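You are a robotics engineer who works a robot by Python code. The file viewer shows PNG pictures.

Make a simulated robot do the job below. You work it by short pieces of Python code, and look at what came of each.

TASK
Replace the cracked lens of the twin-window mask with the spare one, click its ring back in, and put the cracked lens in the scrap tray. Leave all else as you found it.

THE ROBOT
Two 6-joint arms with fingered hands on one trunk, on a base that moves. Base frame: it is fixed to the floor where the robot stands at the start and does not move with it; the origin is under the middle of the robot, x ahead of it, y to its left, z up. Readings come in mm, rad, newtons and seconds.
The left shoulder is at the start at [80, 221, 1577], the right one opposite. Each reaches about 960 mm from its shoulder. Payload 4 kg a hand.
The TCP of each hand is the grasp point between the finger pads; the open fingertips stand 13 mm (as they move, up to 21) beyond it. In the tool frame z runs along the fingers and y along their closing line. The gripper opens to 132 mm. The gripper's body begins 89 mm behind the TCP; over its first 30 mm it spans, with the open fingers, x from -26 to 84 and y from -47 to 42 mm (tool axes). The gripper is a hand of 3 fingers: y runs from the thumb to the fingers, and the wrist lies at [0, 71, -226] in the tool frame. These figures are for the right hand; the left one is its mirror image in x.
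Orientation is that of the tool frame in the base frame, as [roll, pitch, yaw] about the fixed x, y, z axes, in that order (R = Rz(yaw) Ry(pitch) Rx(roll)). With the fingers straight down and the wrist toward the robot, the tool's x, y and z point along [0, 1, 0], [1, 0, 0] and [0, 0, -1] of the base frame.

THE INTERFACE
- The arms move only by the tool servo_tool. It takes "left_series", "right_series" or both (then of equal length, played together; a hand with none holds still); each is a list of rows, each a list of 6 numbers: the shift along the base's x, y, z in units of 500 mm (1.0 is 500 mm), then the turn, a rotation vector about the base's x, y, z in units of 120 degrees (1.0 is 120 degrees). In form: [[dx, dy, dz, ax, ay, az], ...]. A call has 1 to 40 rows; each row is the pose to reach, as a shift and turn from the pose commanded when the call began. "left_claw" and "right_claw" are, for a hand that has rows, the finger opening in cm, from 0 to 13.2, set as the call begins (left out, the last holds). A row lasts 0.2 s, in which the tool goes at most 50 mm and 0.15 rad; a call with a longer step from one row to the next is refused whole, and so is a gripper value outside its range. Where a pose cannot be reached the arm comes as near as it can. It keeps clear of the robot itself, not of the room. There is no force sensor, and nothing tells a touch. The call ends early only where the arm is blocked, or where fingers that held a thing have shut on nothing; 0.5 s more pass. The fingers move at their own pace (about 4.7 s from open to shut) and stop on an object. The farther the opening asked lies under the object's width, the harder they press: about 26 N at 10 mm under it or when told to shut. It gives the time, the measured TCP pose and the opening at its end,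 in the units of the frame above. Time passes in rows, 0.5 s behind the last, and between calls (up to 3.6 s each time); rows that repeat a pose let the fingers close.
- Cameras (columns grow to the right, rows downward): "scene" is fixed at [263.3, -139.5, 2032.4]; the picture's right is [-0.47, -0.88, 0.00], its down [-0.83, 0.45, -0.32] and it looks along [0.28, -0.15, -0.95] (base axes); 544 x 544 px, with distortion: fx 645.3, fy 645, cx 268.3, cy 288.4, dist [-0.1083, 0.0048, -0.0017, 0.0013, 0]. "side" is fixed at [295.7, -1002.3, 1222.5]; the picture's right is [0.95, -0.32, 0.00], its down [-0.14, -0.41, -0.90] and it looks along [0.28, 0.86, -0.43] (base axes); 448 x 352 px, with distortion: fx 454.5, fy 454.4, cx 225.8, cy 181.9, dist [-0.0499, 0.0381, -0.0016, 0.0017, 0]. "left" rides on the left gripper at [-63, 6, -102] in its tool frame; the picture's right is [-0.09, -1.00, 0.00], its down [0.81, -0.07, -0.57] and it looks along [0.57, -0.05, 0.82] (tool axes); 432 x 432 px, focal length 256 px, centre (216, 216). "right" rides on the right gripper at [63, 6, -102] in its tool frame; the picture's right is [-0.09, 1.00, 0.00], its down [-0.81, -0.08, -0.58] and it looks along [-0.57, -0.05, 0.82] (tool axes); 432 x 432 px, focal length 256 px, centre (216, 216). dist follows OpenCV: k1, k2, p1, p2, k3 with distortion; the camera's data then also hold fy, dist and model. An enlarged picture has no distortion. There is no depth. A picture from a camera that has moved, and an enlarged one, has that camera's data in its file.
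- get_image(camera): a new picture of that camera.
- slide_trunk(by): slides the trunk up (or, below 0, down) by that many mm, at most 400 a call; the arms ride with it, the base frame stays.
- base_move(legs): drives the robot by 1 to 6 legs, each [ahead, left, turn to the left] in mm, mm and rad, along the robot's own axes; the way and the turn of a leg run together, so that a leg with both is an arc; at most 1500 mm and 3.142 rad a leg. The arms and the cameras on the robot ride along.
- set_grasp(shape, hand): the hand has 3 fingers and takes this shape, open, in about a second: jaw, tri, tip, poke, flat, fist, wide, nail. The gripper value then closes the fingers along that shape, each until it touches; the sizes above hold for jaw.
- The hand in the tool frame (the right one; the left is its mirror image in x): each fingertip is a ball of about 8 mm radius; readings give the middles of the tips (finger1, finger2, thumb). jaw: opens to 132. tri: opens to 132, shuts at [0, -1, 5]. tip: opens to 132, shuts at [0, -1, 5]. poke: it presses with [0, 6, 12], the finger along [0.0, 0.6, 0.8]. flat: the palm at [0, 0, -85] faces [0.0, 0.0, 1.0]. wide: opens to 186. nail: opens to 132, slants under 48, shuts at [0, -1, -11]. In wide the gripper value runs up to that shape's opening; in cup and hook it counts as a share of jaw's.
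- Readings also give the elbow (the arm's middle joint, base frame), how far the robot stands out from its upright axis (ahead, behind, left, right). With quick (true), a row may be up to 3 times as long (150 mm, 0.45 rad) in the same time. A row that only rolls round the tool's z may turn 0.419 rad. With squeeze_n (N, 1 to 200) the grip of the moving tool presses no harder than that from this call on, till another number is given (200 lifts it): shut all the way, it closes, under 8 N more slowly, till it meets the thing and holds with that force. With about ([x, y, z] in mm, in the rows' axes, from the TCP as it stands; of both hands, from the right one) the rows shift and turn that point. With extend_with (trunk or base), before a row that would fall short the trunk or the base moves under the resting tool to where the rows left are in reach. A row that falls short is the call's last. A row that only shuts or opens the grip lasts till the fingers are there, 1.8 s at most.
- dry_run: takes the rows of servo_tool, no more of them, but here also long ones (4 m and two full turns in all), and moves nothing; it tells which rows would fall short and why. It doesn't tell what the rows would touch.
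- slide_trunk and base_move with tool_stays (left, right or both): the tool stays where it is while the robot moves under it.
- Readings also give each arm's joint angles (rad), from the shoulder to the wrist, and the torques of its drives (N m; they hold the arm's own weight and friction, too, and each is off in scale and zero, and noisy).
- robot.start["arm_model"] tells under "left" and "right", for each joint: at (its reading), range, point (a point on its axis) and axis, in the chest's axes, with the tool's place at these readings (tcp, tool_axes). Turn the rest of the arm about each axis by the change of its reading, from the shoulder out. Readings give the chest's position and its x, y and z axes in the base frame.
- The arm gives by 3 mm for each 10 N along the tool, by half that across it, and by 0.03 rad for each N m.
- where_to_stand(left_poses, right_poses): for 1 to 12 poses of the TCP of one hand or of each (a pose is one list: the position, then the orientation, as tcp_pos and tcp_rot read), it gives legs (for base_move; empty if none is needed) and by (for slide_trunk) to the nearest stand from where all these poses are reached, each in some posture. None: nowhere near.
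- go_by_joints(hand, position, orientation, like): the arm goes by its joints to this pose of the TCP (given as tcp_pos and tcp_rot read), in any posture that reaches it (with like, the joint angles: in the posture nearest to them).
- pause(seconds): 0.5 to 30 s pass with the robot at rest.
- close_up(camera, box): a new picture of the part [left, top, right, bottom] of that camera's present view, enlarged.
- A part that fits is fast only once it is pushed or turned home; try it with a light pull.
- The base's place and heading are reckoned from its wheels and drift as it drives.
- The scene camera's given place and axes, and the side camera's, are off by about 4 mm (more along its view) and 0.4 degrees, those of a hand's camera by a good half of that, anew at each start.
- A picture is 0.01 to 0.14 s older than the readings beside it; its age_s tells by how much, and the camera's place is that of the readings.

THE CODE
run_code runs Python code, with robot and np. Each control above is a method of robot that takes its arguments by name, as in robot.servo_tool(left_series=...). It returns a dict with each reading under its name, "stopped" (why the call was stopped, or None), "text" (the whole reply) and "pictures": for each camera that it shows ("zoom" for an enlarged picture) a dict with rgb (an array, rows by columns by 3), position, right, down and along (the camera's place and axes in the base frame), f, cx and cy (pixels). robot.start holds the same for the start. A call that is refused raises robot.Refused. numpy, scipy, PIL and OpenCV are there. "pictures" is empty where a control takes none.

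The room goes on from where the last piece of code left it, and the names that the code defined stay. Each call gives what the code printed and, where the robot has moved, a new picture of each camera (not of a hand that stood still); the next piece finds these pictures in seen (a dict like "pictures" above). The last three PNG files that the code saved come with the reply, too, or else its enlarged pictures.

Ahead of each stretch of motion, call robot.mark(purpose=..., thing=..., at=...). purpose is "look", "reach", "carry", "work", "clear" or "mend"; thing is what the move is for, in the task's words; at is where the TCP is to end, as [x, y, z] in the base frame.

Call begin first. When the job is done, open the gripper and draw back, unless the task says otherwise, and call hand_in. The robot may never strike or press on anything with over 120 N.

Request:
begin()

```text
The code runs in /workdir/runs/start0.
clock: 0.0
left_tcp_pos: [485.2, -75.2, 944.7]
left_tcp_rot: [3.141, -0.001, 1.571]
left_gripper_width: 132.0
left_shape: jaw
left_fingertips: [[-11.9, 73.9, 4.6], [12.1, 73.7, 5.1], [0.3, -75.4, 3.9]]
left_joint angles: [-0.557, 0.559, 0.0, 0.808, 0.375, -1.958, 0.592]
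left_joint torques: [-0.29, 18.49, 0.47, 6.55, 0.22, -0.42, -0.17]
left_elbow: [273.1, 100.6, 1278.6]
right_tcp_pos: [378.0, -463.1, 900.0]
right_tcp_rot: [-3.14, -0.002, 1.57]
right_gripper_width: 131.9
right_shape: jaw
right_fingertips: [[12.8, 73.0, 5.5], [-11.5, 73.8, 4.6], [-0.2, -75.7, 4.2]]
right_joint angles: [0.581, 0.187, 0.0, 1.236, -0.398, -2.0, -0.641]
right_joint torques: [-1.13, 7.91, -0.12, 3.53, -0.2, -0.51, 0.09]
right_elbow: [168.7, -278.7, 1218.1]
trunk travel left (down, up): [-829.0, 11.0]
robot x, y, heading: [0.3, 0.7, 0.001]
stands out: [623.0, 290.0, 317.0, 519.0]
chest position: [4.2, -2.3, 1577.8]
chest axes: [[1.0, 0.0, -0.0024], [0.0, 1.0, 0.0014], [0.0024, -0.0014, 1.0]]
at 0 s; pictures: scene, right, left, side
```

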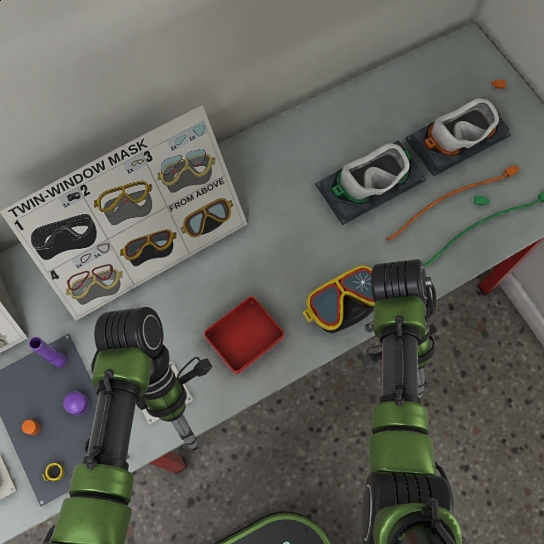

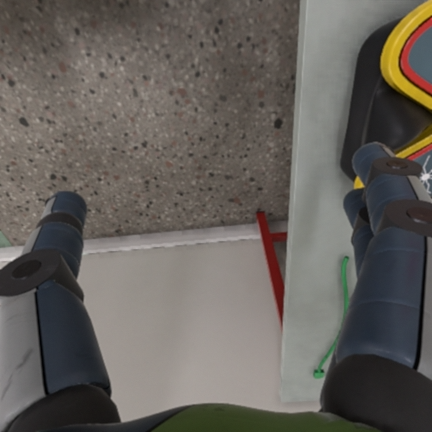

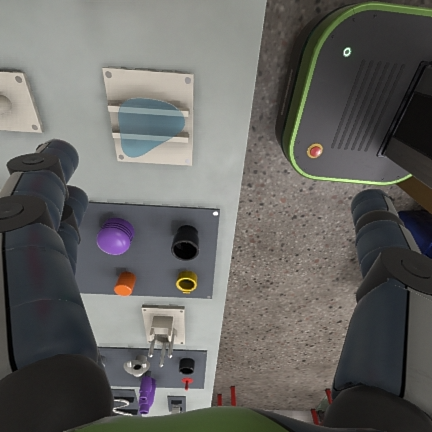

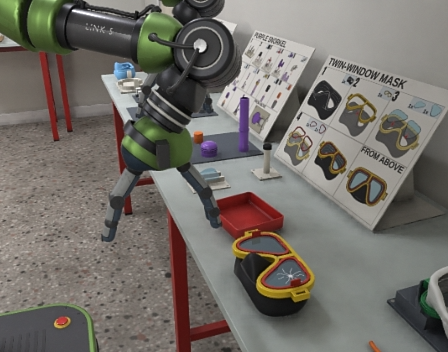

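```python
from PIL import Image
import cv2
def save(p,name):
    Image.fromarray(np.asarray(p['rgb']).astype(np.uint8)).save(name)
def zoom(cam,box,name):
    r=robot.close_up(camera=cam,box=box)
    p=r['pictures']['zoom']; save(p,name); return p
print(robot.start.keys())
z1=zoom('scene',[0,95,250,345],'a.png')
z2=zoom('side',[215,210,335,330],'b.png')
z3=zoom('scene',[290,245,400,355],'c.png')
print({k:(v if k!='rgb' else v.shape) for k,v in z1.items()})
print(robot.start['arm_model'])
```

```text
dict_keys(['stopped', 'text', 'clock', 'left_tcp_pos', 'left_tcp_rot', 'left_gripper_width', 'left_shape', 'left_fingertips', 'left_joint angles', 'left_joint torques', 'left_elbow', 'right_tcp_pos', 'right_tcp_rot', 'right_gripper_width', 'right_shape', 'right_fingertips', 'right_joint angles', 'right_joint torques', 'right_elbow', 'trunk travel left (down, up)', 'robot x, y, heading', 'stands out', 'chest position', 'chest axes', 'pictures', 'arm_model'])
{'position': array([ 263.3, -139.5, 2032.4]), 'right': array([-0.4747, -0.8802,  0.    ]), 'down': array([-0.8329,  0.4492, -0.3232]), 'along': array([ 0.2845, -0.1534, -0.9463]), 'f': 1357.8, 'cx': 582.5, 'cy': 420.3, 'age_s': 0.066, 'rgb': (544, 544, 3)}
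{'left': {'at': [-0.55641, 0.55816, 0.0, 0.80756, 0.37455, -1.95756, 0.59184], 'range': [[-1.8675, 1.8675], [-1.15192, 2.16421], [0.0, 0.0], [0.03491, 2.56563], [-2.86234, 2.86234], [-2.00713, 2.00713], [-3.00197, 3.00197]], 'point': [[75.9, 223.1, 103.6], [76.2, 223.0, 0.0], [127.0, 191.4, -95.2], [272.9, 100.7, -297.3], [357.4, 48.1, -356.5], [550.9, -72.2, -403.2], [506.1, -72.3, -457.0]], 'axis': [[-0.0024, 0.0014, 1.0], [-0.5282, -0.8491, -0.0001], [0.0, 0.0, 0.0], [-0.5282, -0.8491, -0.0001], [-0.8318, 0.5174, 0.201], [-0.4292, -0.8292, 0.3582], [0.6397, 0.0009, 0.7686]], 'slides': [False, False, False, False, False, False, False], 'tcp': [481.1, -72.6, -629.1], 'tool_axes': [[0.0005, 1.0, -0.0016], [1.0, -0.0004, 0.004], [0.004, -0.0016, -1.0]]}, 'right': {'at': [0.58137, 0.18675, 0.0, 1.23517, -0.39828, -2.00015, -0.64019], 'range': [[-1.8675, 1.8675], [-1.15192, 2.16421], [0.0, 0.0], [0.03491, 2.56563], [-2.86234, 2.86234], [-2.00713, 2.00713], [-3.00197, 3.00197]], 'point': [[75.9, -218.5, 104.2], [76.2, -218.7, 0.6], [93.9, -230.3, -109.9], [166.4, -277.9, -360.5], [252.3, -334.3, -414.0], [444.6, -460.7, -447.9], [399.8, -460.8, -501.7]], 'axis': [[0.0024, -0.0014, -1.0], [-0.5492, -0.8357, -0.0002], [0.0, 0.0, 0.0], [-0.5492, -0.8357, -0.0002], [0.8268, -0.5434, -0.1457], [-0.4591, -0.8013, 0.3835], [-0.6398, -0.0013, -0.7685]], 'slides': [False, False, False, False, False, False, False], 'tcp': [374.7, -461.1, -673.8], 'tool_axes': [[-0.0001, 1.0, -0.0016], [1.0, 0.0001, 0.0039], [0.0039, -0.0016, -1.0]]}}
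at 0 s; pictures: a.png, b.png, c.png
```

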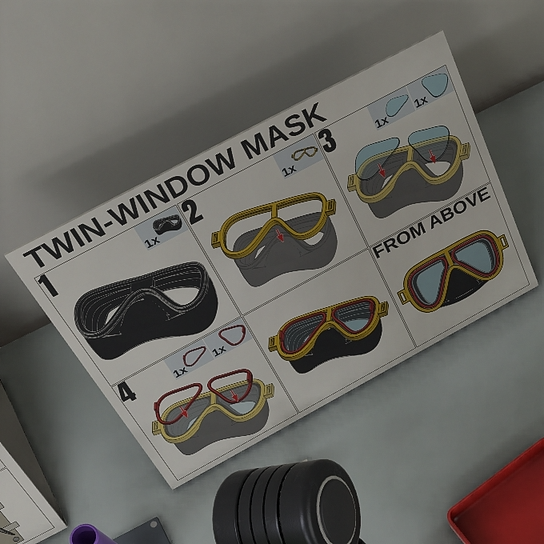

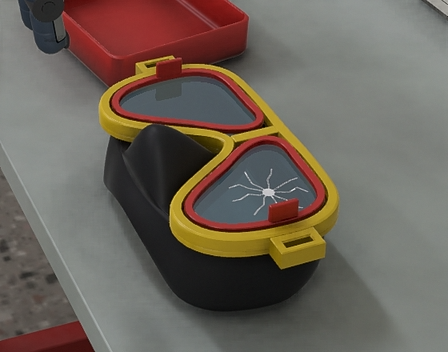

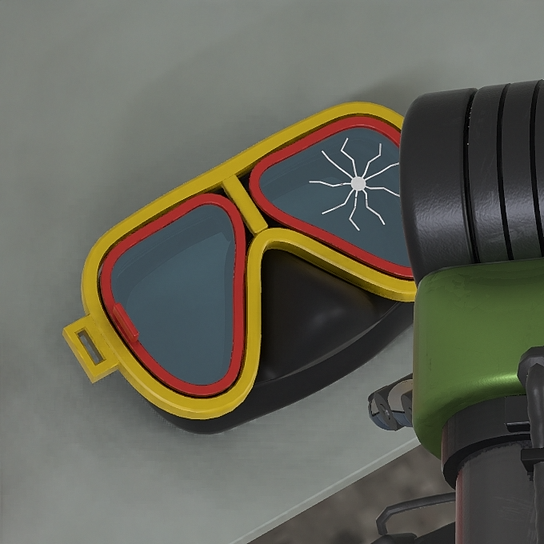

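```python
z1=zoom('side',[230,125,305,200],'a.png')
z2=zoom('left',[90,55,210,175],'b.png')
z3=zoom('side',[270,45,440,235],'c.png')
```

```text
at 0 s; pictures: a.png, b.png, c.png
```

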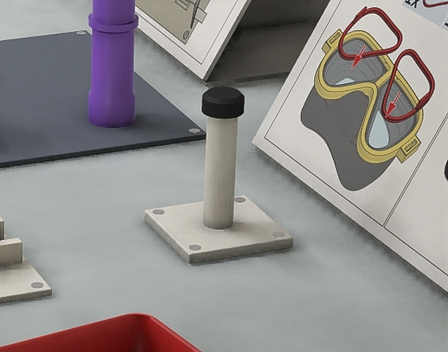

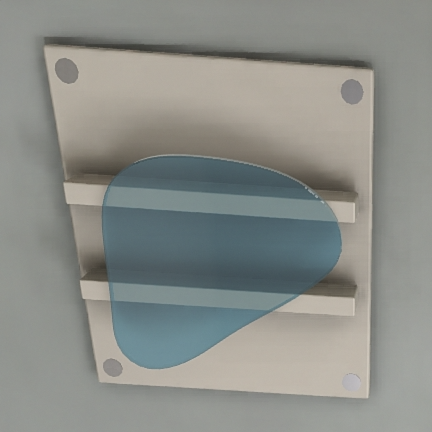

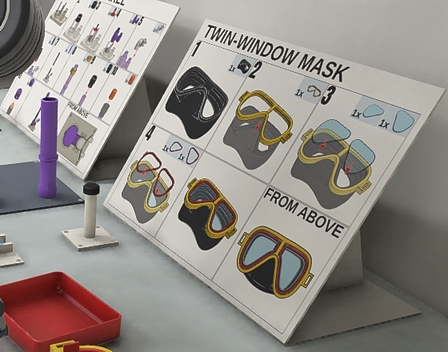

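```python
from scipy.spatial.transform import Rotation as Rot
S=robot.start['pictures']
for k,p in S.items(): print(k,{a:(b if a!='rgb' else b.shape) for a,b in p.items()})
def axes(p):
    M=np.array([p['right'],p['down'],p['along']],float).T
    U,_,Vt=np.linalg.svd(M); return U@Vt
def ray(p,u,v):
    fx=p['f']; fy=p.get('fy',fx)
    if p.get('dist') is not None:
        K=np.array([[fx,0,p['cx']],[0,fy,p['cy']],[0,0,1.]])
        x,y=cv2.undistortPoints(np.array([[[u,v]]],float),K,np.array(p['dist'],float))[0,0]
    else: x,y=(u-p['cx'])/fx,(v-p['cy'])/fy
    d=axes(p)@np.array([x,y,1.]); return np.array(p['position'],float),d/np.linalg.norm(d)
def proj(p,P):
    P=np.atleast_2d(np.array(P,float)); q=(P-np.array(p['position']))@axes(p)
    fx=p['f']; fy=p.get('fy',fx)
    K=np.array([[fx,0,p['cx']],[0,fy,p['cy']],[0,0,1.]])
    d=np.array(p['dist'],float) if p.get('dist') is not None else np.zeros(5)
    return cv2.projectPoints(q,np.zeros(3),np.zeros(3),K,d)[0][:,0]
def onz(p,u,v,z):
    o,d=ray(p,u,v); return o+d*(z-o[2])/d[2]
def tri(*obs):
    A=np.zeros((3,3));b=np.zeros(3);R=[]
    for p,u,v in obs:
        o,d=ray(p,u,v);M=np.eye(3)-np.outer(d,d);A+=M;b+=M@o;R.append((o,M))
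    X=np.linalg.solve(A,b)
    return X.round(1),[round(float(np.linalg.norm(M@(X-o))),1) for o,M in R]
np.set_printoptions(suppress=True,precision=3)
zpost=z1; zlens=z2
zs=zoom('side',[250,250,315,310],'a.png')
zr=zoom('right',[312,0,432,200],'b.png')
zs2=zoom('side',[228,222,293,280],'c.png')
```

```text
scene {'position': array([ 263.3, -139.5, 2032.4]), 'right': array([-0.4747, -0.8802,  0.    ]), 'down': array([-0.8329,  0.4492, -0.3232]), 'along': array([ 0.2845, -0.1534, -0.9463]), 'f': 645.3, 'cx': 268.3, 'cy': 288.4, 'fy': 645.0, 'dist': array([-0.1083,  0.0048, -0.0017,  0.0013,  0.    ]), 'model': 'radial', 'age_s': 0.066, 'rgb': (544, 544, 3)}
right {'position': array([ 386.6, -400.5, 1002.8]), 'right': array([ 9.958e-01, -9.160e-02, -3.000e-04]), 'down': array([-0.0747, -0.8149,  0.5749]), 'along': array([-0.053 , -0.5725, -0.8182]), 'f': 256.2, 'cx': 216.0, 'cy': 216.0, 'age_s': 0.047, 'rgb': (432, 432, 3)}
left {'position': array([ 491.7, -138.1, 1047.3]), 'right': array([-0.9957, -0.0924,  0.0013]), 'down': array([-0.0749,  0.815 ,  0.5745]), 'along': array([-0.0541,  0.572 , -0.8185]), 'f': 256.2, 'cx': 216.0, 'cy': 216.0, 'age_s': 0.023, 'rgb': (432, 432, 3)}
side {'position': array([  295.7, -1002.3,  1222.5]), 'right': array([ 0.949 , -0.3153,  0.    ]), 'down': array([-0.1358, -0.4087, -0.9025]), 'along': array([ 0.2846,  0.8565, -0.4307]), 'f': 454.5, 'cx': 225.8, 'cy': 181.9, 'fy': 454.4, 'dist': array([-0.0499,  0.0381, -0.0016,  0.0017,  0.    ]), 'model': 'radial', 'age_s': 0.112, 'rgb': (352, 448, 3)}
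at 0 s; pictures: a.png, b.png, c.png
```

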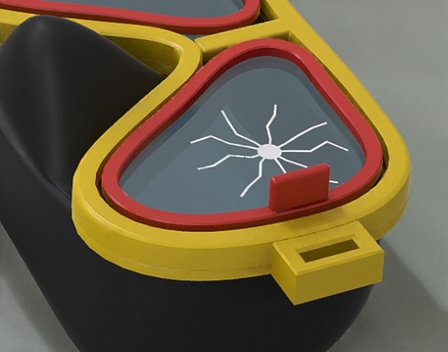

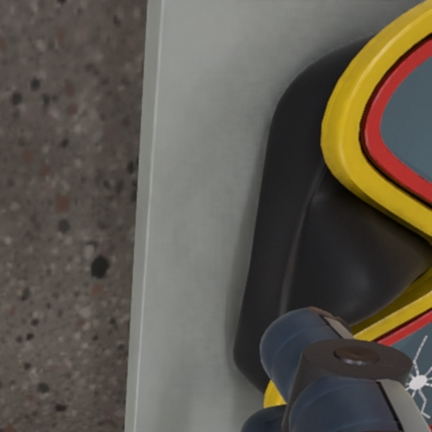

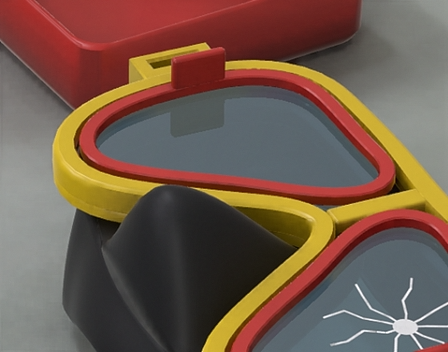

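```python
zm=zoom('scene',[290,245,400,355],'x.png')
print('crack',tri((zm,358.5,184),(zs,270,151),(zr,417,383)),tri((zm,358.5,184),(zs,270,151)))
print('bridge top',tri((zm,228,178),(zs2,413,191)),'bridge bottom',tri((zm,261,230),(zs2,332,210)))
print('lug L corners',tri((zm,64,330),(zs2,207,43)),tri((zm,92,382),(zs2,130,57)))
zt=zoom('scene',[195,285,295,385],'a.png')
zts=zoom('side',[200,170,300,250],'b.png')
zrack=zoom('side',[165,150,245,213],'c.png')
```

```text
crack (array([ 555.4, -513.9,  806.3]), [2.8, 3.7, 1.3]) (array([ 556. , -513.4,  806.5]), [3.2, 3.2])
bridge top (array([ 581.7, -466.3,  810.2]), [2.2, 2.2]) bridge bottom (array([ 557. , -467.1,  809.9]), [3.3, 3.3])
lug L corners (array([ 558.9, -376.2,  807.2]), [3.4, 3.4]) (array([ 535. , -375.5,  806.7]), [3.8, 3.8])
at 0 s; pictures: a.png, b.png, c.png
```

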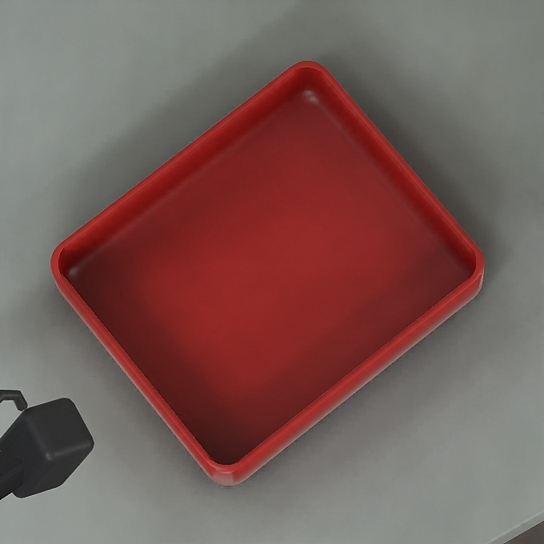

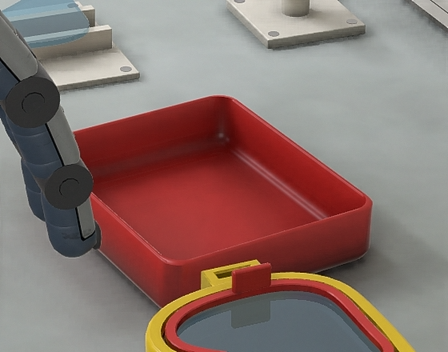

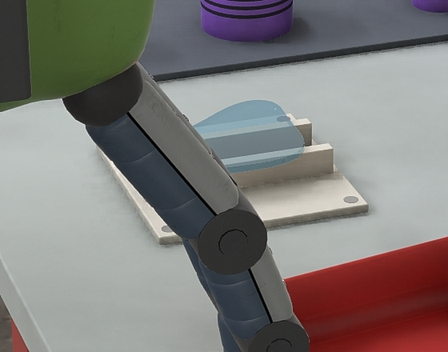

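```python
print('tray corners',tri((zt,306,62),(zts,370,201)),tri((zt,52,259),(zts,226,96)),tri((zt,483,258),(zts,172,264)))
zpl=zoom('left',[0,55,70,145],'a.png')
# rack screws
print('rack screw far-right',tri((zlens,66.5,70),(zrack,350.5,199.5)))
print('rack screw near-right',tri((zlens,352,91),(zrack,168,228)))
print('rack screw far-left',tri((zlens,112.5,367),(zrack,283,118)))
print('rail1 far end top',tri((zlens,64,183),(zrack,333,149)))
print('rail2 far end top',tri((zlens,80,280),(zrack,312,124)))
zrs=zoom('scene',[130,370,210,450],'b.png')
zbig=zoom('scene',[0,200,280,480],'c.png')
```

```text
tray corners (array([ 643.6, -304.2,  779.8]), [2.5, 2.5]) (array([ 620.8, -185.4,  778.9]), [2.7, 2.7]) (array([ 543.6, -325.7,  779.5]), [1.1, 1.1])
rack screw far-right (array([598.3, -97.3, 756.1]), [2.7, 2.7])
rack screw near-right (array([518.8, -99.8, 757.3]), [2.5, 2.5])
rack screw far-left (array([595.5, -10.7, 757.2]), [2.7, 2.7])
rail1 far end top (array([599.5, -69.9, 767.1]), [2.8, 2.8])
rail2 far end top (array([598.8, -42.2, 767.1]), [2.9, 2.9])
at 0 s; pictures: a.png, b.png, c.png
```

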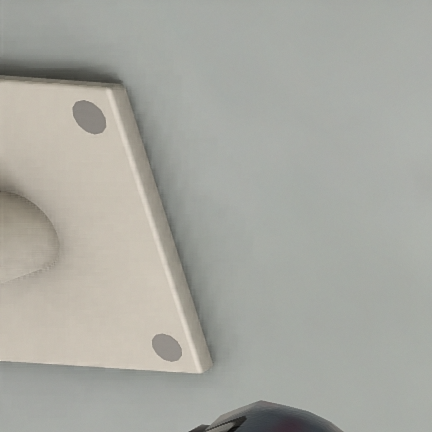

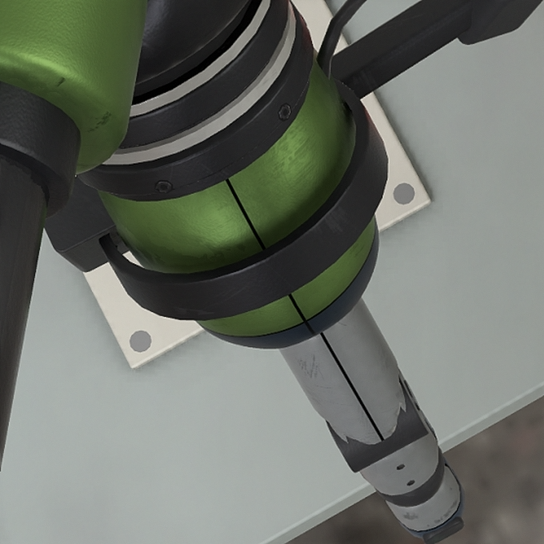

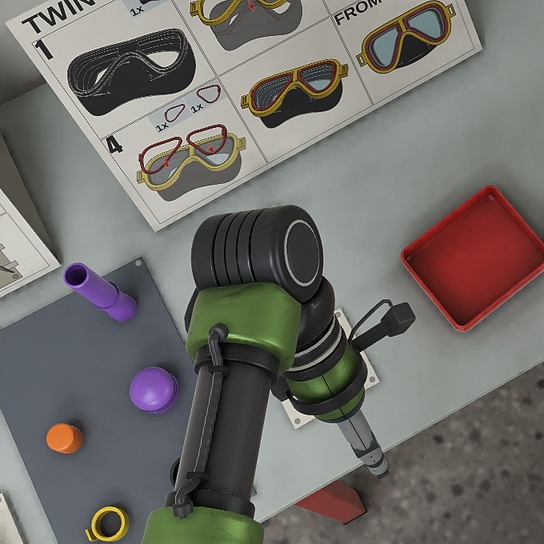

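```python
print('rack near-right',tri((zlens,352,91),(zrack,168,228),(zrs,403.5,193)), onz(zrs,403.5,193,756),onz(zlens,352,91,756),onz(zrack,168,228,756))
print('rack near-left',onz(zrs,140,341,756),onz(zlens,351,382,756))
print('post screws',tri((zpl,89,117),(zpost,195,247)),tri((zpl,167,347),(zpost,158,212)))
for uv in [(195,247),(158,212),(279,235),(240,199),(220,224)]: print(onz(zpost,*uv,757))
b=onz(zpost,218.5,223,757)
for z in range(800,850,5): print(z,proj(zpost,[b[0],b[1],z]))
print('card foot',onz(S['scene'],247,224,751),onz(S['scene'],79,318,751), onz(S['side'],373,231,751))
print('card top', tri((S['scene'],204,105),(S['side'],445,81)))
def ortho(p,z,xr,yr,s=5,name=None,grid=10):
    # image: up = +x, left = +y
    H=int((xr[1]-xr[0])*s);W=int((yr[1]-yr[0])*s)
    X=xr[1]-(np.arange(H))/s; Y=yr[1]-(np.arange(W))/s
    XX,YY=np.meshgrid(X,Y,indexing='ij')
    P=np.stack([XX,YY,np.full_like(XX,z)],-1).reshape(-1,3)
    if p.get('dist') is None:
        q=(P-np.array(p['position']))@axes(p); uv=np.stack([q[:,0]/q[:,2]*p['f']+p['cx'],q[:,1]/q[:,2]*p['f']+p['cy']],-1)
    else: uv=proj(p,P)
    uv=uv.reshape(H,W,2).astype(np.float32)
    im=cv2.remap(np.asarray(p['rgb']).astype(np.uint8),uv[...,0],uv[...,1],cv2.INTER_CUBIC)
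    raw=im.copy()
    if grid:
        ov=im.copy()
        for x in range(int(np.ceil(xr[0]/grid))*grid,int(xr[1]),grid):
            r=int(round((xr[1]-x)*s)); cv2.line(ov,(0,r),(W,r),(255,255,255),1)
        for y in range(int(np.ceil(yr[0]/grid))*grid,int(yr[1]),grid):
            c=int(round((yr[1]-y)*s)); cv2.line(ov,(c,0),(c,H),(255,255,255),1)
        im=cv2.addWeighted(ov,.25,im,.75,0)
        for x in range(int(np.ceil(xr[0]/grid))*grid,int(xr[1]),grid):
            r=int(round((xr[1]-x)*s)); cv2.putText(im,str(x),(0,r),0,.35,(0,255,255),1)
        for y in range(int(np.ceil(yr[0]/grid))*grid,int(yr[1]),grid):
            c=int(round((yr[1]-y)*s)); cv2.putText(im,str(y),(c-12,H-4),0,.35,(0,255,255),1)
    if name: Image.fromarray(im).save(name)
    return raw
ortho(zm,810,(480,610),(-570,-360),5,'a.png')
ortho(zs,810,(480,610),(-570,-440),6,'b.png')
ortho(zlens,769,(505,610),(-110,0),8,'c.png');
```

```text
rack near-right (array([518.4, -99. , 756.7]), [2.1, 3.1, 1.2]) [517.599 -98.208 756.   ] [516.405 -99.092 756.   ] [521.908 -97.511 756.   ]
rack near-left [515.324 -10.794 756.   ] [514.185 -12.005 756.   ]
post screws (array([689. , -84.3, 757.3]), [2.7, 2.7]) (array([687.4, -36.7, 757.2]), [2.6, 2.6])
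[692.71  -81.121 757.   ]
[690.878 -33.708 757.   ]
[740.116 -81.199 757.   ]
[739.517 -31.605 757.   ]
[716.289 -58.577 757.   ]
800 [[221.674 147.798]]
805 [[222.05  138.891]]
810 [[222.427 129.949]]
815 [[222.806 120.972]]
820 [[223.186 111.96 ]]
825 [[223.568 102.912]]
830 [[223.951  93.83 ]]
835 [[224.336  84.711]]
840 [[224.722  75.557]]
845 [[225.11   66.366]]
card foot [ 800.805 -376.711  751.   ] [778.504  31.879 751.   ] [ 811.393 -369.704  751.   ]
card top (array([ 924.3, -362.7, 1039.6]), [3.3, 3.3])
at 0 s; pictures: a.png, b.png, c.png
```

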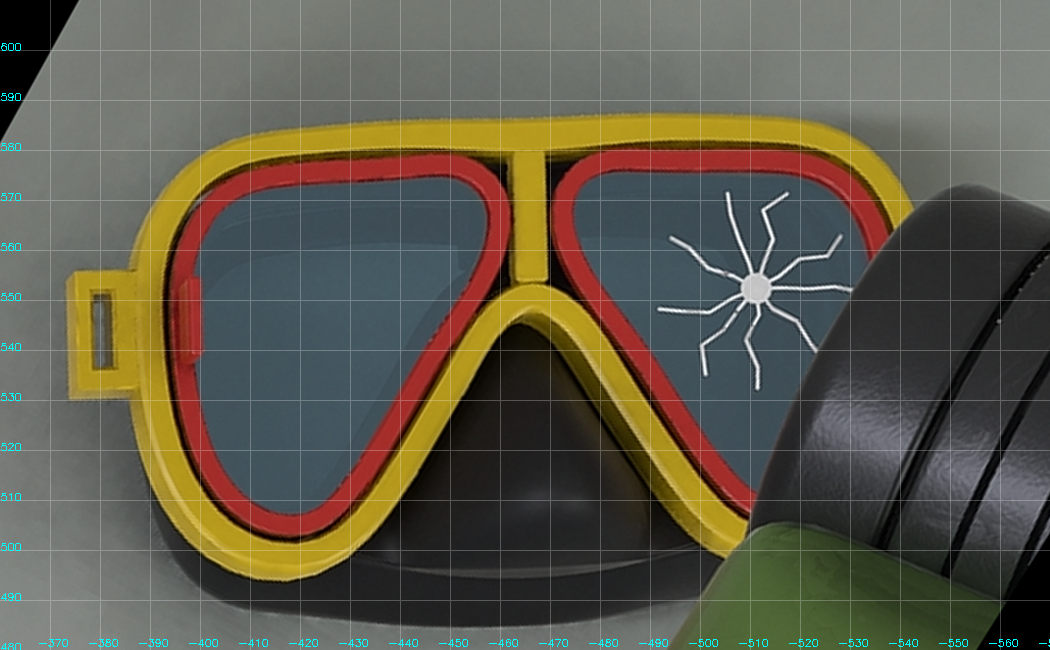

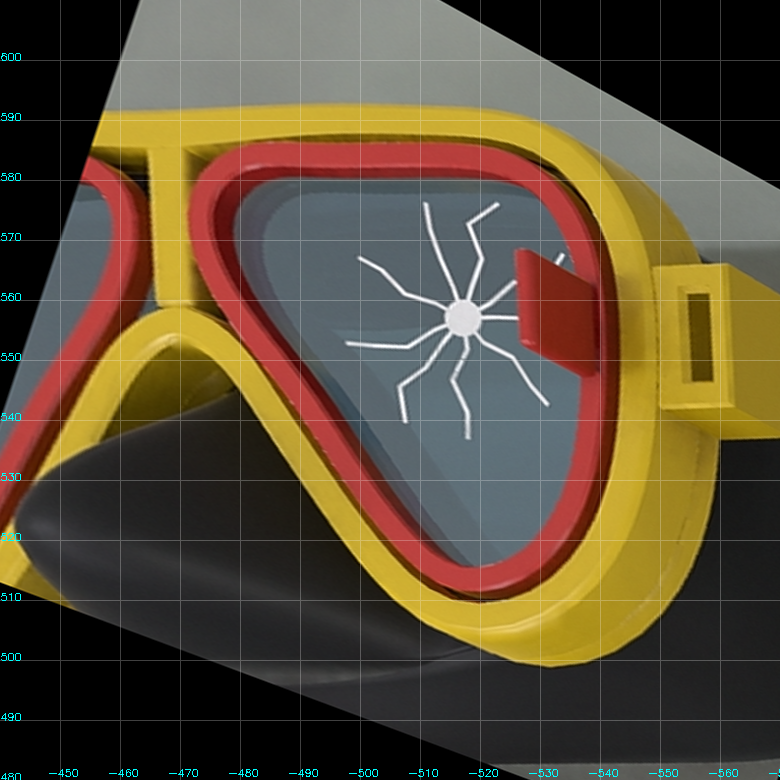

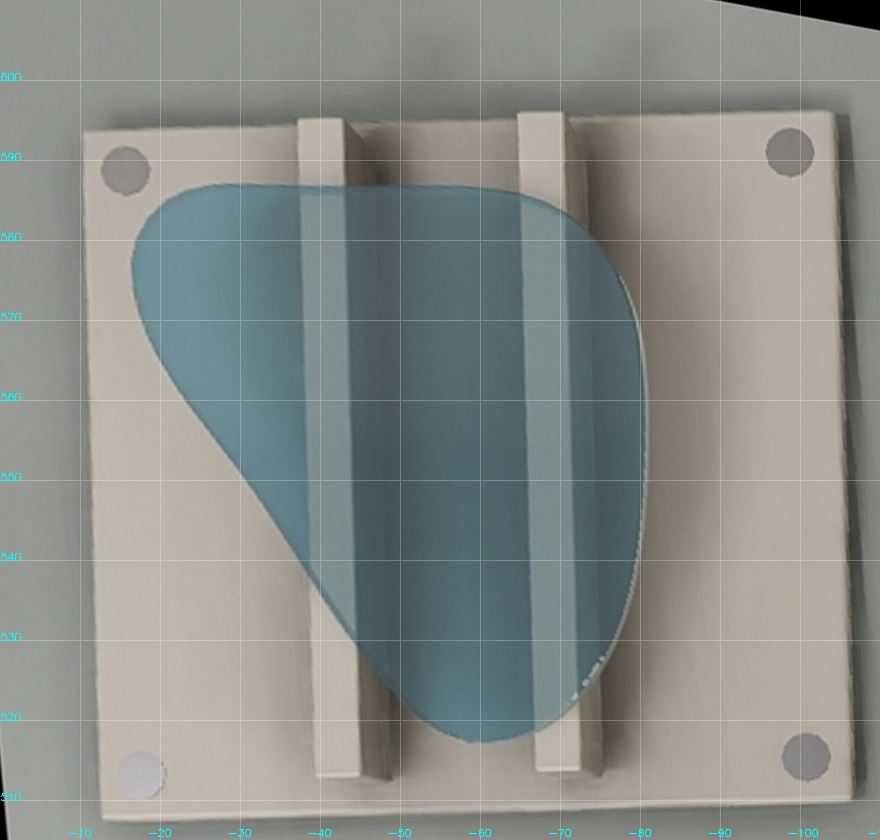

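```python
za=zoom('side',[85,140,245,255],'a.png')
zb=zoom('right',[332,130,432,260],'b.png')
zc=zoom('side',[80,195,150,250],'c.png')
for uv in [(276,212),(328,201)]:
    b=onz(zs,*uv,810);print(b)
    for h in (8,9,10,11,12): print(h,proj(zs,b+[0,0,h]))
print('base front',onz(S['left'],285,150,250),onz(S['left'],285,150,300),'table edge',onz(S['scene'],300,378,751),onz(S['left'],245,200,751),onz(S['right'],293,200,751))
```

```text
[ 548.124 -539.598  810.   ]
8 [[278.05  185.642]]
9 [[278.307 182.328]]
10 [[278.565 179.009]]
11 [[278.824 175.685]]
12 [[279.083 172.357]]
[ 562.157 -539.786  810.   ]
8 [[330.315 174.74 ]]
9 [[330.606 171.438]]
10 [[330.897 168.131]]
11 [[331.189 164.82 ]]
12 [[331.481 161.505]]
base front [241.654 140.115 250.   ] [257.335 122.667 300.   ] table edge [ 450.816 -312.903  751.   ] [435.454  39.018 751.   ] [ 460.586 -562.356  751.   ]
at 0 s; pictures: a.png, b.png, c.png
```

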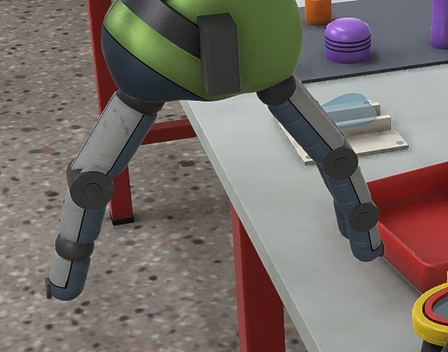

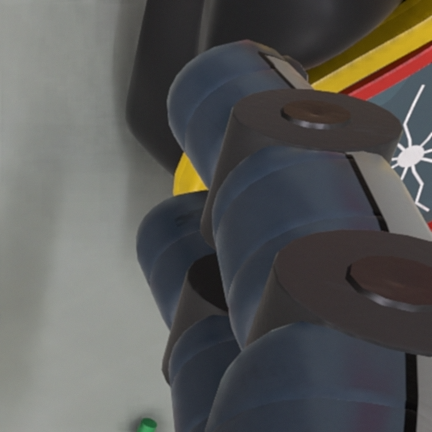

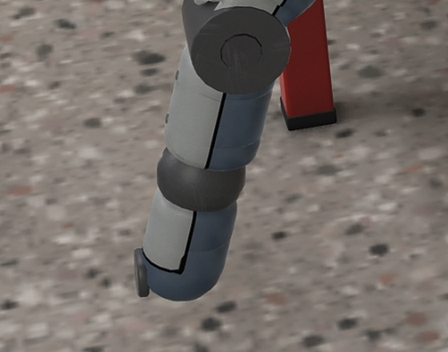

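```python
print('tube top',tri((zbig,77,275),(S['side'],245,98)),'foot',onz(zbig,122,308,757),onz(zpost,112,118,757))
print('ball',tri((zbig,153,389),(S['side'],209,147)))
zn=zoom('scene',[318,275,378,340],'a.png')
zn2=zoom('side',[225,240,300,320],'b.png')
zn3=zoom('right',[332,40,432,190],'c.png')
from scipy.optimize import least_squares
AM=robot.start['arm_model']
def fk(side,q):
    m=AM[side];R=np.eye(3);t=np.zeros(3);pts=[];axs=[]
    for i in range(7):
        a=np.array(m['axis'][i]);p=np.array(m['point'][i])
        pts.append(R@p+t);axs.append(R@a)
        if np.linalg.norm(a)<.5: continue
        Ri=cv2.Rodrigues(a/np.linalg.norm(a)*(q[i]-m['at'][i]))[0]
        t=t+R@(p-Ri@p);R=R@Ri
    return R@np.array(m['tcp'])+t,R@np.array(m['tool_axes']).T,np.array(pts),np.array(axs)
IDX=[0,1,3,4,5,6]
def ik(side,P,Rm,q0,chest,head=0):
    Rc=Rot.from_euler('z',head).as_matrix()
    Pl=Rc.T@(np.array(P)-chest);Rl=Rc.T@Rm
    rg=np.array(AM[side]['range'])[IDX]
    def f(x):
        q=np.zeros(7);q[IDX]=x;p,R,_,_=fk(side,q)
        return np.r_[p-Pl,200*cv2.Rodrigues(R@Rl.T)[0].ravel()]
    s=least_squares(f,np.clip(np.array(q0)[IDX],rg[:,0]+1e-4,rg[:,1]-1e-4),bounds=(rg[:,0],rg[:,1]),max_nfev=40)
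    q=np.zeros(7);q[IDX]=s.x
    return q,np.linalg.norm(s.fun),np.minimum(s.x-rg[:,0],rg[:,1]-s.x).min()
R0=np.array([[0,1,0],[1,0,0],[0,0,-1.]]).T
def Rz(d): return Rot.from_euler('z',d,degrees=True).as_matrix()
def Rx(d): return Rot.from_euler('x',d,degrees=True).as_matrix()
def Ry(d): return Rot.from_euler('y',d,degrees=True).as_matrix()
def down(th): return Rz(th)@R0
print(Rx(-30)@down(180))
```

```text
tube top (array([713. , 100.5, 905.1]), [2.5, 2.5]) foot [712.414 103.635 757.   ] [715.303 102.549 757.   ]
ball (array([613.1, 103.6, 777.9]), [2.1, 2.1])
[[-0.    -1.     0.   ]
 [-0.866  0.    -0.5  ]
 [ 0.5   -0.    -0.866]]
at 0 s; pictures: a.png, b.png, c.png
```

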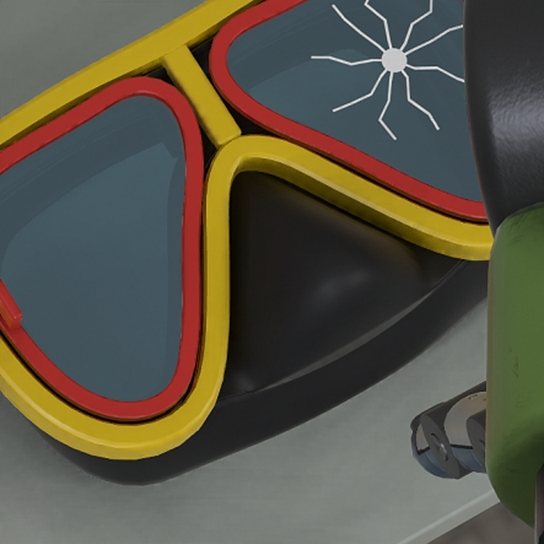

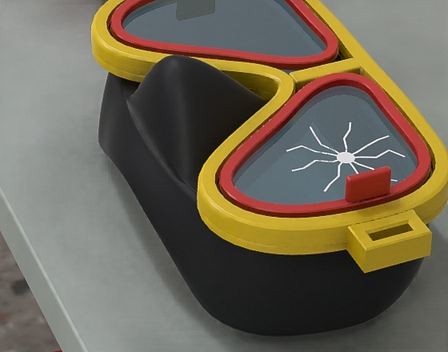

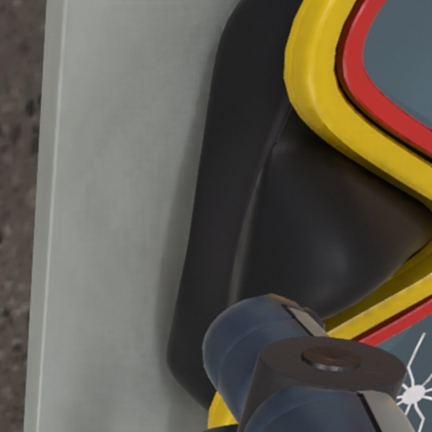

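```python
def body(side,P,Rm,q,chest,head=0,w=60):
    s=1 if side=='right' else -1;P=np.array(P,float)
    T=lambda *a:P+Rm@np.array(a,float)
    h=w/2+8
    C=[('palm',T(0,-5,-130),T(0,10,-150),45),('neck',T(0,10,-150),T(0,60,-213),38),('cam',T(68*s,-2,-109),T(68*s,14,-109),17),('brk',T(40*s,6,-135),T(68*s,6,-110),10),
       ('f1',T(12,h,5),T(12,max(h*.6+20,30),-45),11),('f2',T(-12,h,5),T(-12,max(h*.6+20,30),-45),11),('th',T(0,-h,4),T(0,-max(h*.6+20,30),-45),12),
       ('f1b',T(12,35,-95),T(12,max(h*.6+20,30),-45),12),('f2b',T(-12,35,-95),T(-12,max(h*.6+20,30),-45),12),('thb',T(0,-35,-95),T(0,-max(h*.6+20,30),-45),13)]
    if q is not None:
        Rc=Rot.from_euler('z',head).as_matrix();_,_,pts,axs=fk(side,q);pts=pts@Rc.T+chest;axs=axs@Rc.T
        C+=[('wrist',pts[5]-axs[5]*20,pts[5]+axs[5]*20,46),('fore',pts[4],pts[5],42),('elb',pts[3],pts[4],52)]
    return C
def segd(a,b,c,d):
    t=np.linspace(0,1,15)[:,None];X=a+(b-a)*t;v=d-c
    u=np.clip(((X-c)@v)/max(v@v,1e-9),0,1)[:,None]
    return np.linalg.norm(X-(c+u*v),axis=1).min()
def clear(A,B):
    return min((round(segd(a[1],a[2],b[1],b[2])-a[3]-b[3],1),a[0],b[0]) for a in A for b in B)
def RM(r,side): return Rot.from_euler('xyz',r[side+'_tcp_rot']).as_matrix()
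st=robot.start
def drawbody(p,C,name,k=2):
    im=cv2.resize(np.asarray(p['rgb']).astype(np.uint8),None,fx=k,fy=k,interpolation=cv2.INTER_CUBIC)
    for n,a,b,r in C:
        for X in (a,b):
            uv=proj(p,X)[0]*k;d=(X-p['position'])@p['along']
            cv2.circle(im,(int(uv[0]),int(uv[1])),int(r*p['f']/d*k),(255,0,255),1)
    Image.fromarray(im).save(name)
C=[]
for sd in('left','right'): C+=body(sd,st[sd+'_tcp_pos'],RM(st,sd),st[sd+'_joint angles'],np.array(st['chest position']),0,132)
drawbody(S['side'],C,'a.png');drawbody(S['scene'],C,'b.png')
```

```text
at 0 s; pictures: a.png, b.png
```

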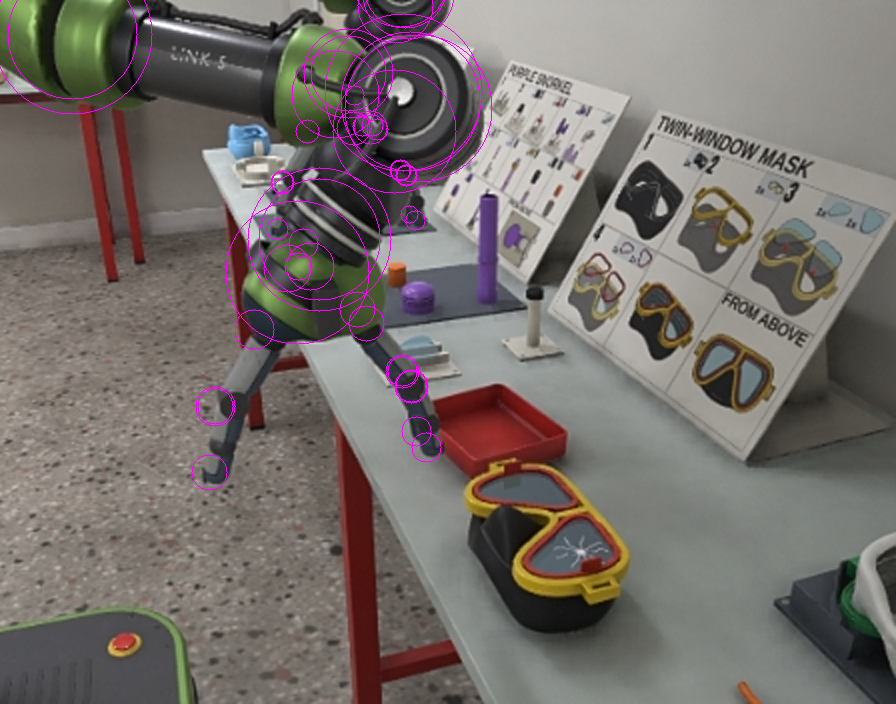

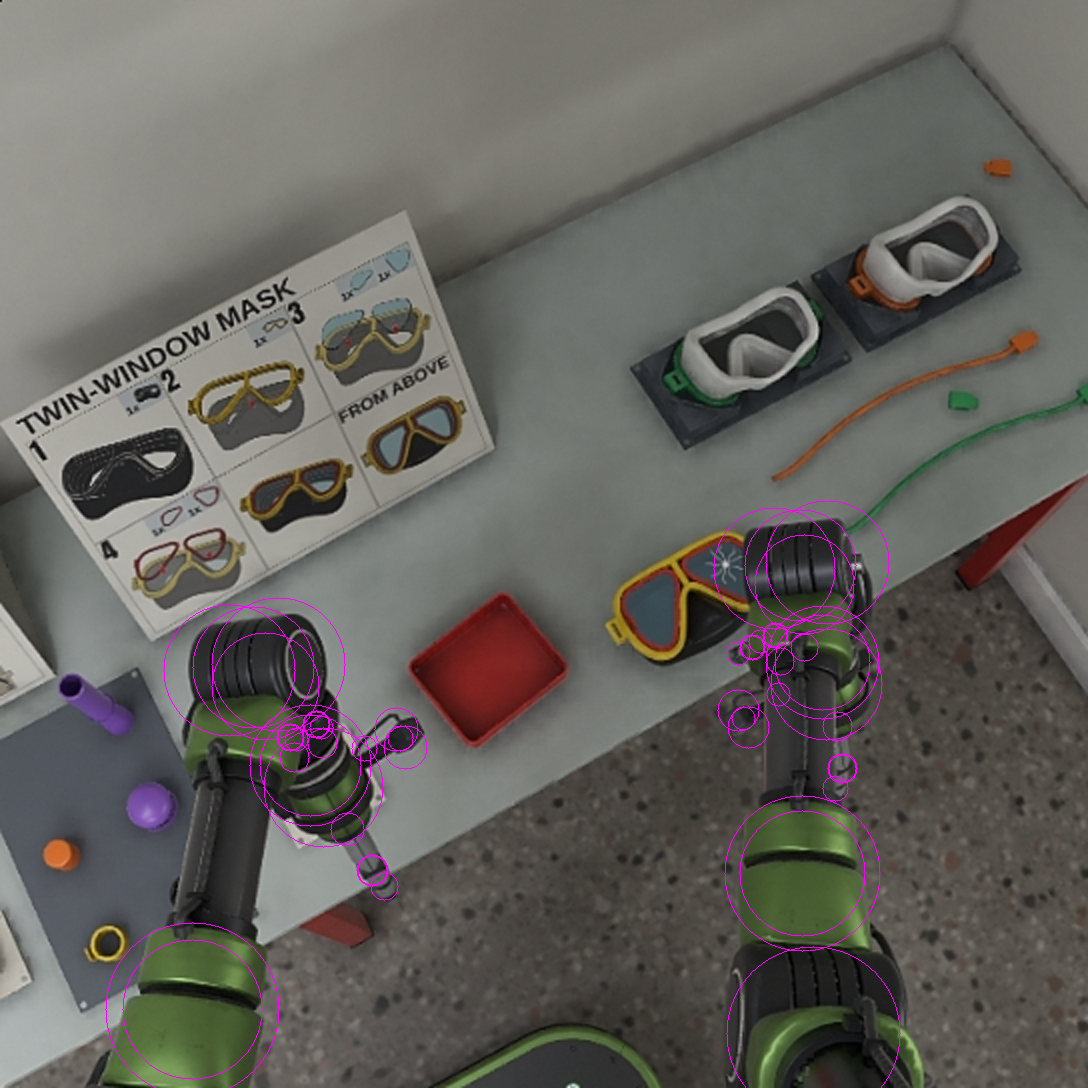

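```python
print('strap ends',onz(S['scene'],425,264,753),onz(S['right'],346,258,753),onz(S['scene'],387,240,753),'fixture',onz(S['scene'],342,224,755),onz(S['scene'],316,185,755))
print('leg',onz(S['side'],183,345,500),onz(S['side'],183,225,720),onz(S['scene'],180,468,0))
import time
LC=np.array([553,-510,805.]);POST=np.array([713,-60,827.])
def Lposes(tilt,psi,pitch=8):
    R1=Ry(-pitch)@Rx(-tilt)@down(180);P1=np.array([542,-463,798.])
    P3=np.r_[POST[:2],0]+Rz(psi)@(P1-np.r_[LC[:2],0])+[0,0,7]
    return [(P1,R1),(P1+[0,0,80],R1),(P3+[0,0,95],Rz(psi)@R1),(P3,Rz(psi)@R1)]
def Rposes(th,psi):
    return [(np.array([549,-538,824.]),down(-90)),(np.array([660,-560,765.]),down(-90)),(POST+[0,0,6],down(th+psi)),(POST+[0,0,60],down(th+psi)),(np.array([582,-255,770.]),down(th)),(np.array([562,-55,773.]),down(th))]
TUBE=[('tube',np.array([713,102,757.]),np.array([713,102,895.]),14),('ball',np.array([613,103,775.]),np.array([613,103,778.]),21)]
def evalst(bx,by,hd,cz,tilt,psi,th,verbose=False):
    ch=np.array([bx+4,by-2,cz]);hd=np.radians(hd)
    LP=Lposes(tilt,psi);RP=Rposes(th,psi);out=[];BL=[];BR=[]
    for sd,PP,B,seeds in(('left',LP,BL,[[-.5,.5,0,1,0,-.5,-2.5],[-.5,.5,0,1,0,-.5,2.5]]),('right',RP,BR,[[.2,.5,0,1,-.7,-1.2,-2],[.2,.5,0,1,.7,-1.2,1],[.2,.5,0,1,.7,-1.2,-1]])):
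        best=None
        for q in seeds:
            res=[]
            for P,Rm in PP:
                q,e,m=ik(sd,P,Rm,q,ch,hd);res.append((q,e,m))
                if e>30 and not verbose:break
            sc=min(m-e/50 for q,e,m in res)
            if best is None or sc>best[0]:best=(sc,res)
            if sc>0.1:break
        out.append(round(best[0],2))
        for (P,Rm),(q,e,m) in zip(PP,best[1]):
            B.append(body(sd,P,Rm,q,ch,hd,90 if sd=='left' else 65))
            if verbose:print(sd,P,q,round(e,1))
    if len(BL)==4 and len(BR)==6: out+=[clear(BL[0],BR[0]),clear(BL[3],BR[2]),clear(BL[3],BR[5]),clear(BL[3],TUBE)]
    return out
t=time.time();print(evalst(120,-230,0,1330,35,15,-70,True),time.time()-t)
```

```text
strap ends [ 537.504 -667.35   753.   ] [ 538.406 -660.077  753.   ] [ 623.465 -624.672  753.   ] fixture [ 701.406 -557.394  755.   ] [ 810.546 -554.813  755.   ]
leg [ 434.154 -297.745  500.   ] [ 472.925 -177.788  720.   ] [489.4    47.135   0.   ]
left [ 542. -463.  798.] [-0.923  0.066  0.     1.65  -0.451 -0.795 -1.87 ] 0.0
left [ 542. -463.  878.] [-0.923  0.098  0.     1.847 -0.378 -1.005 -1.988] 0.0
left [690.21  -17.448 900.   ] [ 0.248  0.035  0.     1.99   0.492 -1.137 -2.933] 0.0
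left [690.21  -17.448 805.   ] [ 0.221 -0.02   0.     1.786  0.492 -0.9   -3.002] 10.6
right [ 549. -538.  824.] [ 0.407 -0.028  0.     1.96  -2.413  2.007 -1.642] 24.2
right [ 660. -560.  765.] [ 0.373  0.305  0.     1.391 -2.454  1.907 -1.779] 0.0
right [713. -60. 833.] [-0.542  0.842  0.     0.689 -2.443  1.586 -1.648] 0.0
right [713. -60. 887.] [-0.542  0.826  0.     0.878 -2.434  1.717 -1.537] 0.0
right [ 582. -255.  770.] [-0.31   0.121  0.     1.654 -2.428  1.753 -1.467] 0.0
right [562. -55. 773.] [-0.708  0.346  0.     1.357 -2.488  1.448 -1.208] 0.0
[np.float64(-0.21), np.float64(-0.48), (np.float64(34.8), 'th', 'th'), (np.float64(26.7), 'palm', 'thb'), (np.float64(6.0), 'f1b', 'cam'), (np.float64(14.6), 'palm', 'tube')] 0.42015957832336426
at 0 s; pictures: none, as the robot has not moved
```

```python
def ik(side,P,Rm,q0,chest,head=0,neg=True):
    Rc=Rot.from_euler('z',head).as_matrix()
    Pl=Rc.T@(np.array(P)-chest);Rl=Rc.T@Rm
    rg=np.array(AM[side]['range'])[IDX].copy()
    if neg: rg[4,1]=0
    lo=rg[:,0]-np.array([0,0,0,.5,.4,.8]);hi=rg[:,1]+np.array([0,0,0,.5,0,.8])
    def f(x):
        q=np.zeros(7);q[IDX]=x;p,R,_,_=fk(side,q)
        return np.r_[p-Pl,200*cv2.Rodrigues(R@Rl.T)[0].ravel()]
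    s=least_squares(f,np.clip(np.array(q0,float)[IDX],lo+1e-4,hi-1e-4),bounds=(lo,hi),max_nfev=30)
    q=np.zeros(7);q[IDX]=s.x
    return q,float(np.linalg.norm(s.fun)),float(np.minimum(s.x-rg[:,0],rg[:,1]-s.x).min())
def clear(A,B):
    return min((round(float(segd(a[1],a[2],b[1],b[2])-a[3]-b[3]),1),a[0],b[0]) for a in A for b in B)
print(evalst(120,-150,0,1330,35,15,-70,True))
for bx,by,cz in [(60,0,1330),(120,0,1330),(60,-80,1330),(120,-80,1330),(60,-160,1330),(120,-80,1400),(120,-160,1400),(60,-80,1250),(0,0,1200),(0,0,1100)]:
    print(bx,by,cz,evalst(bx,by,0,cz,35,15,-70))
```

```text
left [ 542. -463.  798.] [-1.025  0.247  0.     1.417 -0.575 -0.8   -1.711] 0.0
left [ 542. -463.  878.] [-1.025  0.269  0.     1.621 -0.483 -0.995 -1.857] 0.0
left [690.21  -17.448 900.   ] [ 0.033  0.006  0.     2.023  0.306 -1.065 -2.732] 0.0
left [690.21  -17.448 805.   ] [ 0.034 -0.047  0.     1.798  0.375 -0.802 -2.848] 0.0
right [ 549. -538.  824.] [ 0.599  0.135  0.     1.795  0.734 -2.226  1.345] 0.0
right [ 660. -560.  765.] [ 0.515  0.407  0.     1.239  0.648 -1.955  1.212] 0.0
right [713. -60. 833.] [-0.429  0.674  0.     0.996  0.702 -1.765  1.497] 0.0
right [713. -60. 887.] [-0.429  0.687  0.     1.132  0.727 -1.877  1.597] 0.0
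right [ 582. -255.  770.] [-0.122  0.075  0.     1.709  0.719 -1.881  1.538] 0.0
right [562. -55. 773.] [-0.575  0.212  0.     1.546  0.679 -1.572  1.864] 0.0
[0.15, -0.22, (34.8, 'th', 'th'), (26.7, 'palm', 'thb'), (6.0, 'f1b', 'cam'), (14.6, 'palm', 'tube')]
60 0 1330 [0.04, -0.18, (34.8, 'th', 'th'), (26.7, 'palm', 'thb'), (6.0, 'f1b', 'cam'), (14.6, 'palm', 'tube')]
120 0 1330 [0.6, -0.28, (6.3, 'wrist', 'elb'), (26.7, 'palm', 'thb'), (6.0, 'f1b', 'cam'), (14.6, 'palm', 'tube')]
60 -80 1330 [0.38, -0.18, (34.8, 'th', 'th'), (26.7, 'palm', 'thb'), (6.0, 'f1b', 'cam'), (14.6, 'palm', 'tube')]
120 -80 1330 [0.41, -0.27, (26.8, 'wrist', 'elb'), (26.7, 'palm', 'thb'), (6.0, 'f1b', 'cam'), (14.6, 'palm', 'tube')]
60 -160 1330 [0.12, -0.13, (34.8, 'th', 'th'), (26.7, 'palm', 'thb'), (6.0, 'f1b', 'cam'), (14.6, 'palm', 'tube')]
120 -80 1400 [0.35, -0.11, (34.8, 'th', 'th'), (26.7, 'palm', 'thb'), (6.0, 'f1b', 'cam'), (14.6, 'palm', 'tube')]
120 -160 1400 [-0.02, -0.06, (34.8, 'th', 'th'), (26.7, 'palm', 'thb'), (6.0, 'f1b', 'cam'), (14.6, 'palm', 'tube')]
60 -80 1250 [0.43, -0.33, (34.8, 'th', 'th'), (26.7, 'palm', 'thb'), (6.0, 'f1b', 'cam'), (14.6, 'palm', 'tube')]
0 0 1200 [0.59, -0.31, (32.6, 'wrist', 'elb'), (26.7, 'palm', 'thb'), (6.0, 'f1b', 'cam'), (14.6, 'palm', 'tube')]
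0 0 1100 [0.54, -0.69, (34.8, 'th', 'th'), (26.7, 'palm', 'thb'), (6.0, 'f1b', 'cam'), (14.6, 'palm', 'tube')]
at 0 s; pictures: none, as the robot has not moved
```

```python
def Rposes(th,psi):
    tt=-90 if th<0 else 90
    return [(np.array([549,-538,824.]),down(tt)),(np.array([660,-490,765.]),down(tt)),(POST+[0,0,6],down(th+psi)),(POST+[0,0,50],down(th+psi)),(np.array([582,-255,770.]),down(th)),(np.array([562,-55,773.]),down(th))]
import itertools
t=time.time()
for bx,by,hd,cz in [(100,-120,0,1450),(140,-120,0,1450),(140,-120,0,1500),(100,-160,0,1450),(140,-160,0,1500),(60,-120,0,1400),(100,-120,15,1450),(100,-120,-15,1450),(60,-200,15,1400),(60,-200,25,1400)]:
    print(bx,by,hd,cz,evalst(bx,by,hd,cz,35,15,-75))
print()
for bx,by,hd,cz in [(0,0,0,1250),(0,0,0,1330),(60,0,0,1330),(60,-80,0,1330),(60,-80,0,1400),(100,-120,0,1450)]:
    print(bx,by,hd,cz,evalst(bx,by,hd,cz,35,15,115))
print(time.time()-t)
```

```text
100 -120 0 1450 [0.02, 0.06, (34.8, 'th', 'th'), (26.0, 'palm', 'thb'), (10.2, 'f1b', 'cam'), (14.6, 'palm', 'tube')]
140 -120 0 1450 [0.04, 0.01, (34.8, 'th', 'th'), (26.0, 'palm', 'thb'), (10.2, 'f1b', 'cam'), (14.6, 'palm', 'tube')]
140 -120 0 1500 [-0.19, 0.14, (34.8, 'th', 'th'), (26.0, 'palm', 'thb'), (10.2, 'f1b', 'cam'), (14.6, 'palm', 'tube')]
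100 -160 0 1450 [-0.17, -0.05, (34.8, 'th', 'th'), (26.0, 'palm', 'thb'), (10.2, 'f1b', 'cam'), (14.6, 'palm', 'tube')]
140 -160 0 1500 [-0.42, -0.04, (34.8, 'th', 'th'), (26.0, 'palm', 'thb'), (10.2, 'f1b', 'cam'), (14.6, 'palm', 'tube')]
60 -120 0 1400 [0.13, -0.01, (34.8, 'th', 'th'), (26.0, 'palm', 'thb'), (10.2, 'f1b', 'cam'), (14.6, 'palm', 'tube')]
100 -120 15 1450 [-0.04, -0.03, (34.8, 'th', 'th'), (26.0, 'palm', 'thb'), (10.2, 'f1b', 'cam'), (14.6, 'palm', 'tube')]
100 -120 -15 1450 [-0.11, -0.58]
60 -200 15 1400 [-0.17, -0.04, (34.8, 'th', 'th'), (26.0, 'palm', 'thb'), (10.2, 'f1b', 'cam'), (14.6, 'palm', 'tube')]
60 -200 25 1400 [-0.25, -0.1, (34.8, 'th', 'th'), (26.0, 'palm', 'thb'), (10.2, 'f1b', 'cam'), (14.6, 'palm', 'tube')]

0 0 0 1250 [0.24, 0.15, (-26.1, 'wrist', 'fore'), (19.8, 'f1', 'f1'), (-42.5, 'wrist', 'wrist'), (14.6, 'palm', 'tube')]
0 0 0 1330 [-0.47, 0.31]
60 0 0 1330 [0.04, 0.23, (-18.6, 'wrist', 'fore'), (19.8, 'f1', 'f1'), (-40.1, 'wrist', 'wrist'), (14.6, 'palm', 'tube')]
60 -80 0 1330 [0.38, 0.18, (-8.7, 'wrist', 'fore'), (19.8, 'f1', 'f1'), (-36.5, 'wrist', 'wrist'), (14.6, 'palm', 'tube')]
60 -80 0 1400 [0.3, 0.34, (11.9, 'wrist', 'fore'), (19.8, 'f1', 'f1'), (-33.3, 'wrist', 'wrist'), (14.6, 'palm', 'tube')]
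100 -120 0 1450 [0.02, 0.4, (24.3, 'wrist', 'fore'), (19.8, 'f1', 'f1'), (-26.9, 'wrist', 'wrist'), (14.6, 'palm', 'tube')]
4.0796051025390625
at 0 s; pictures: none, as the robot has not moved
```

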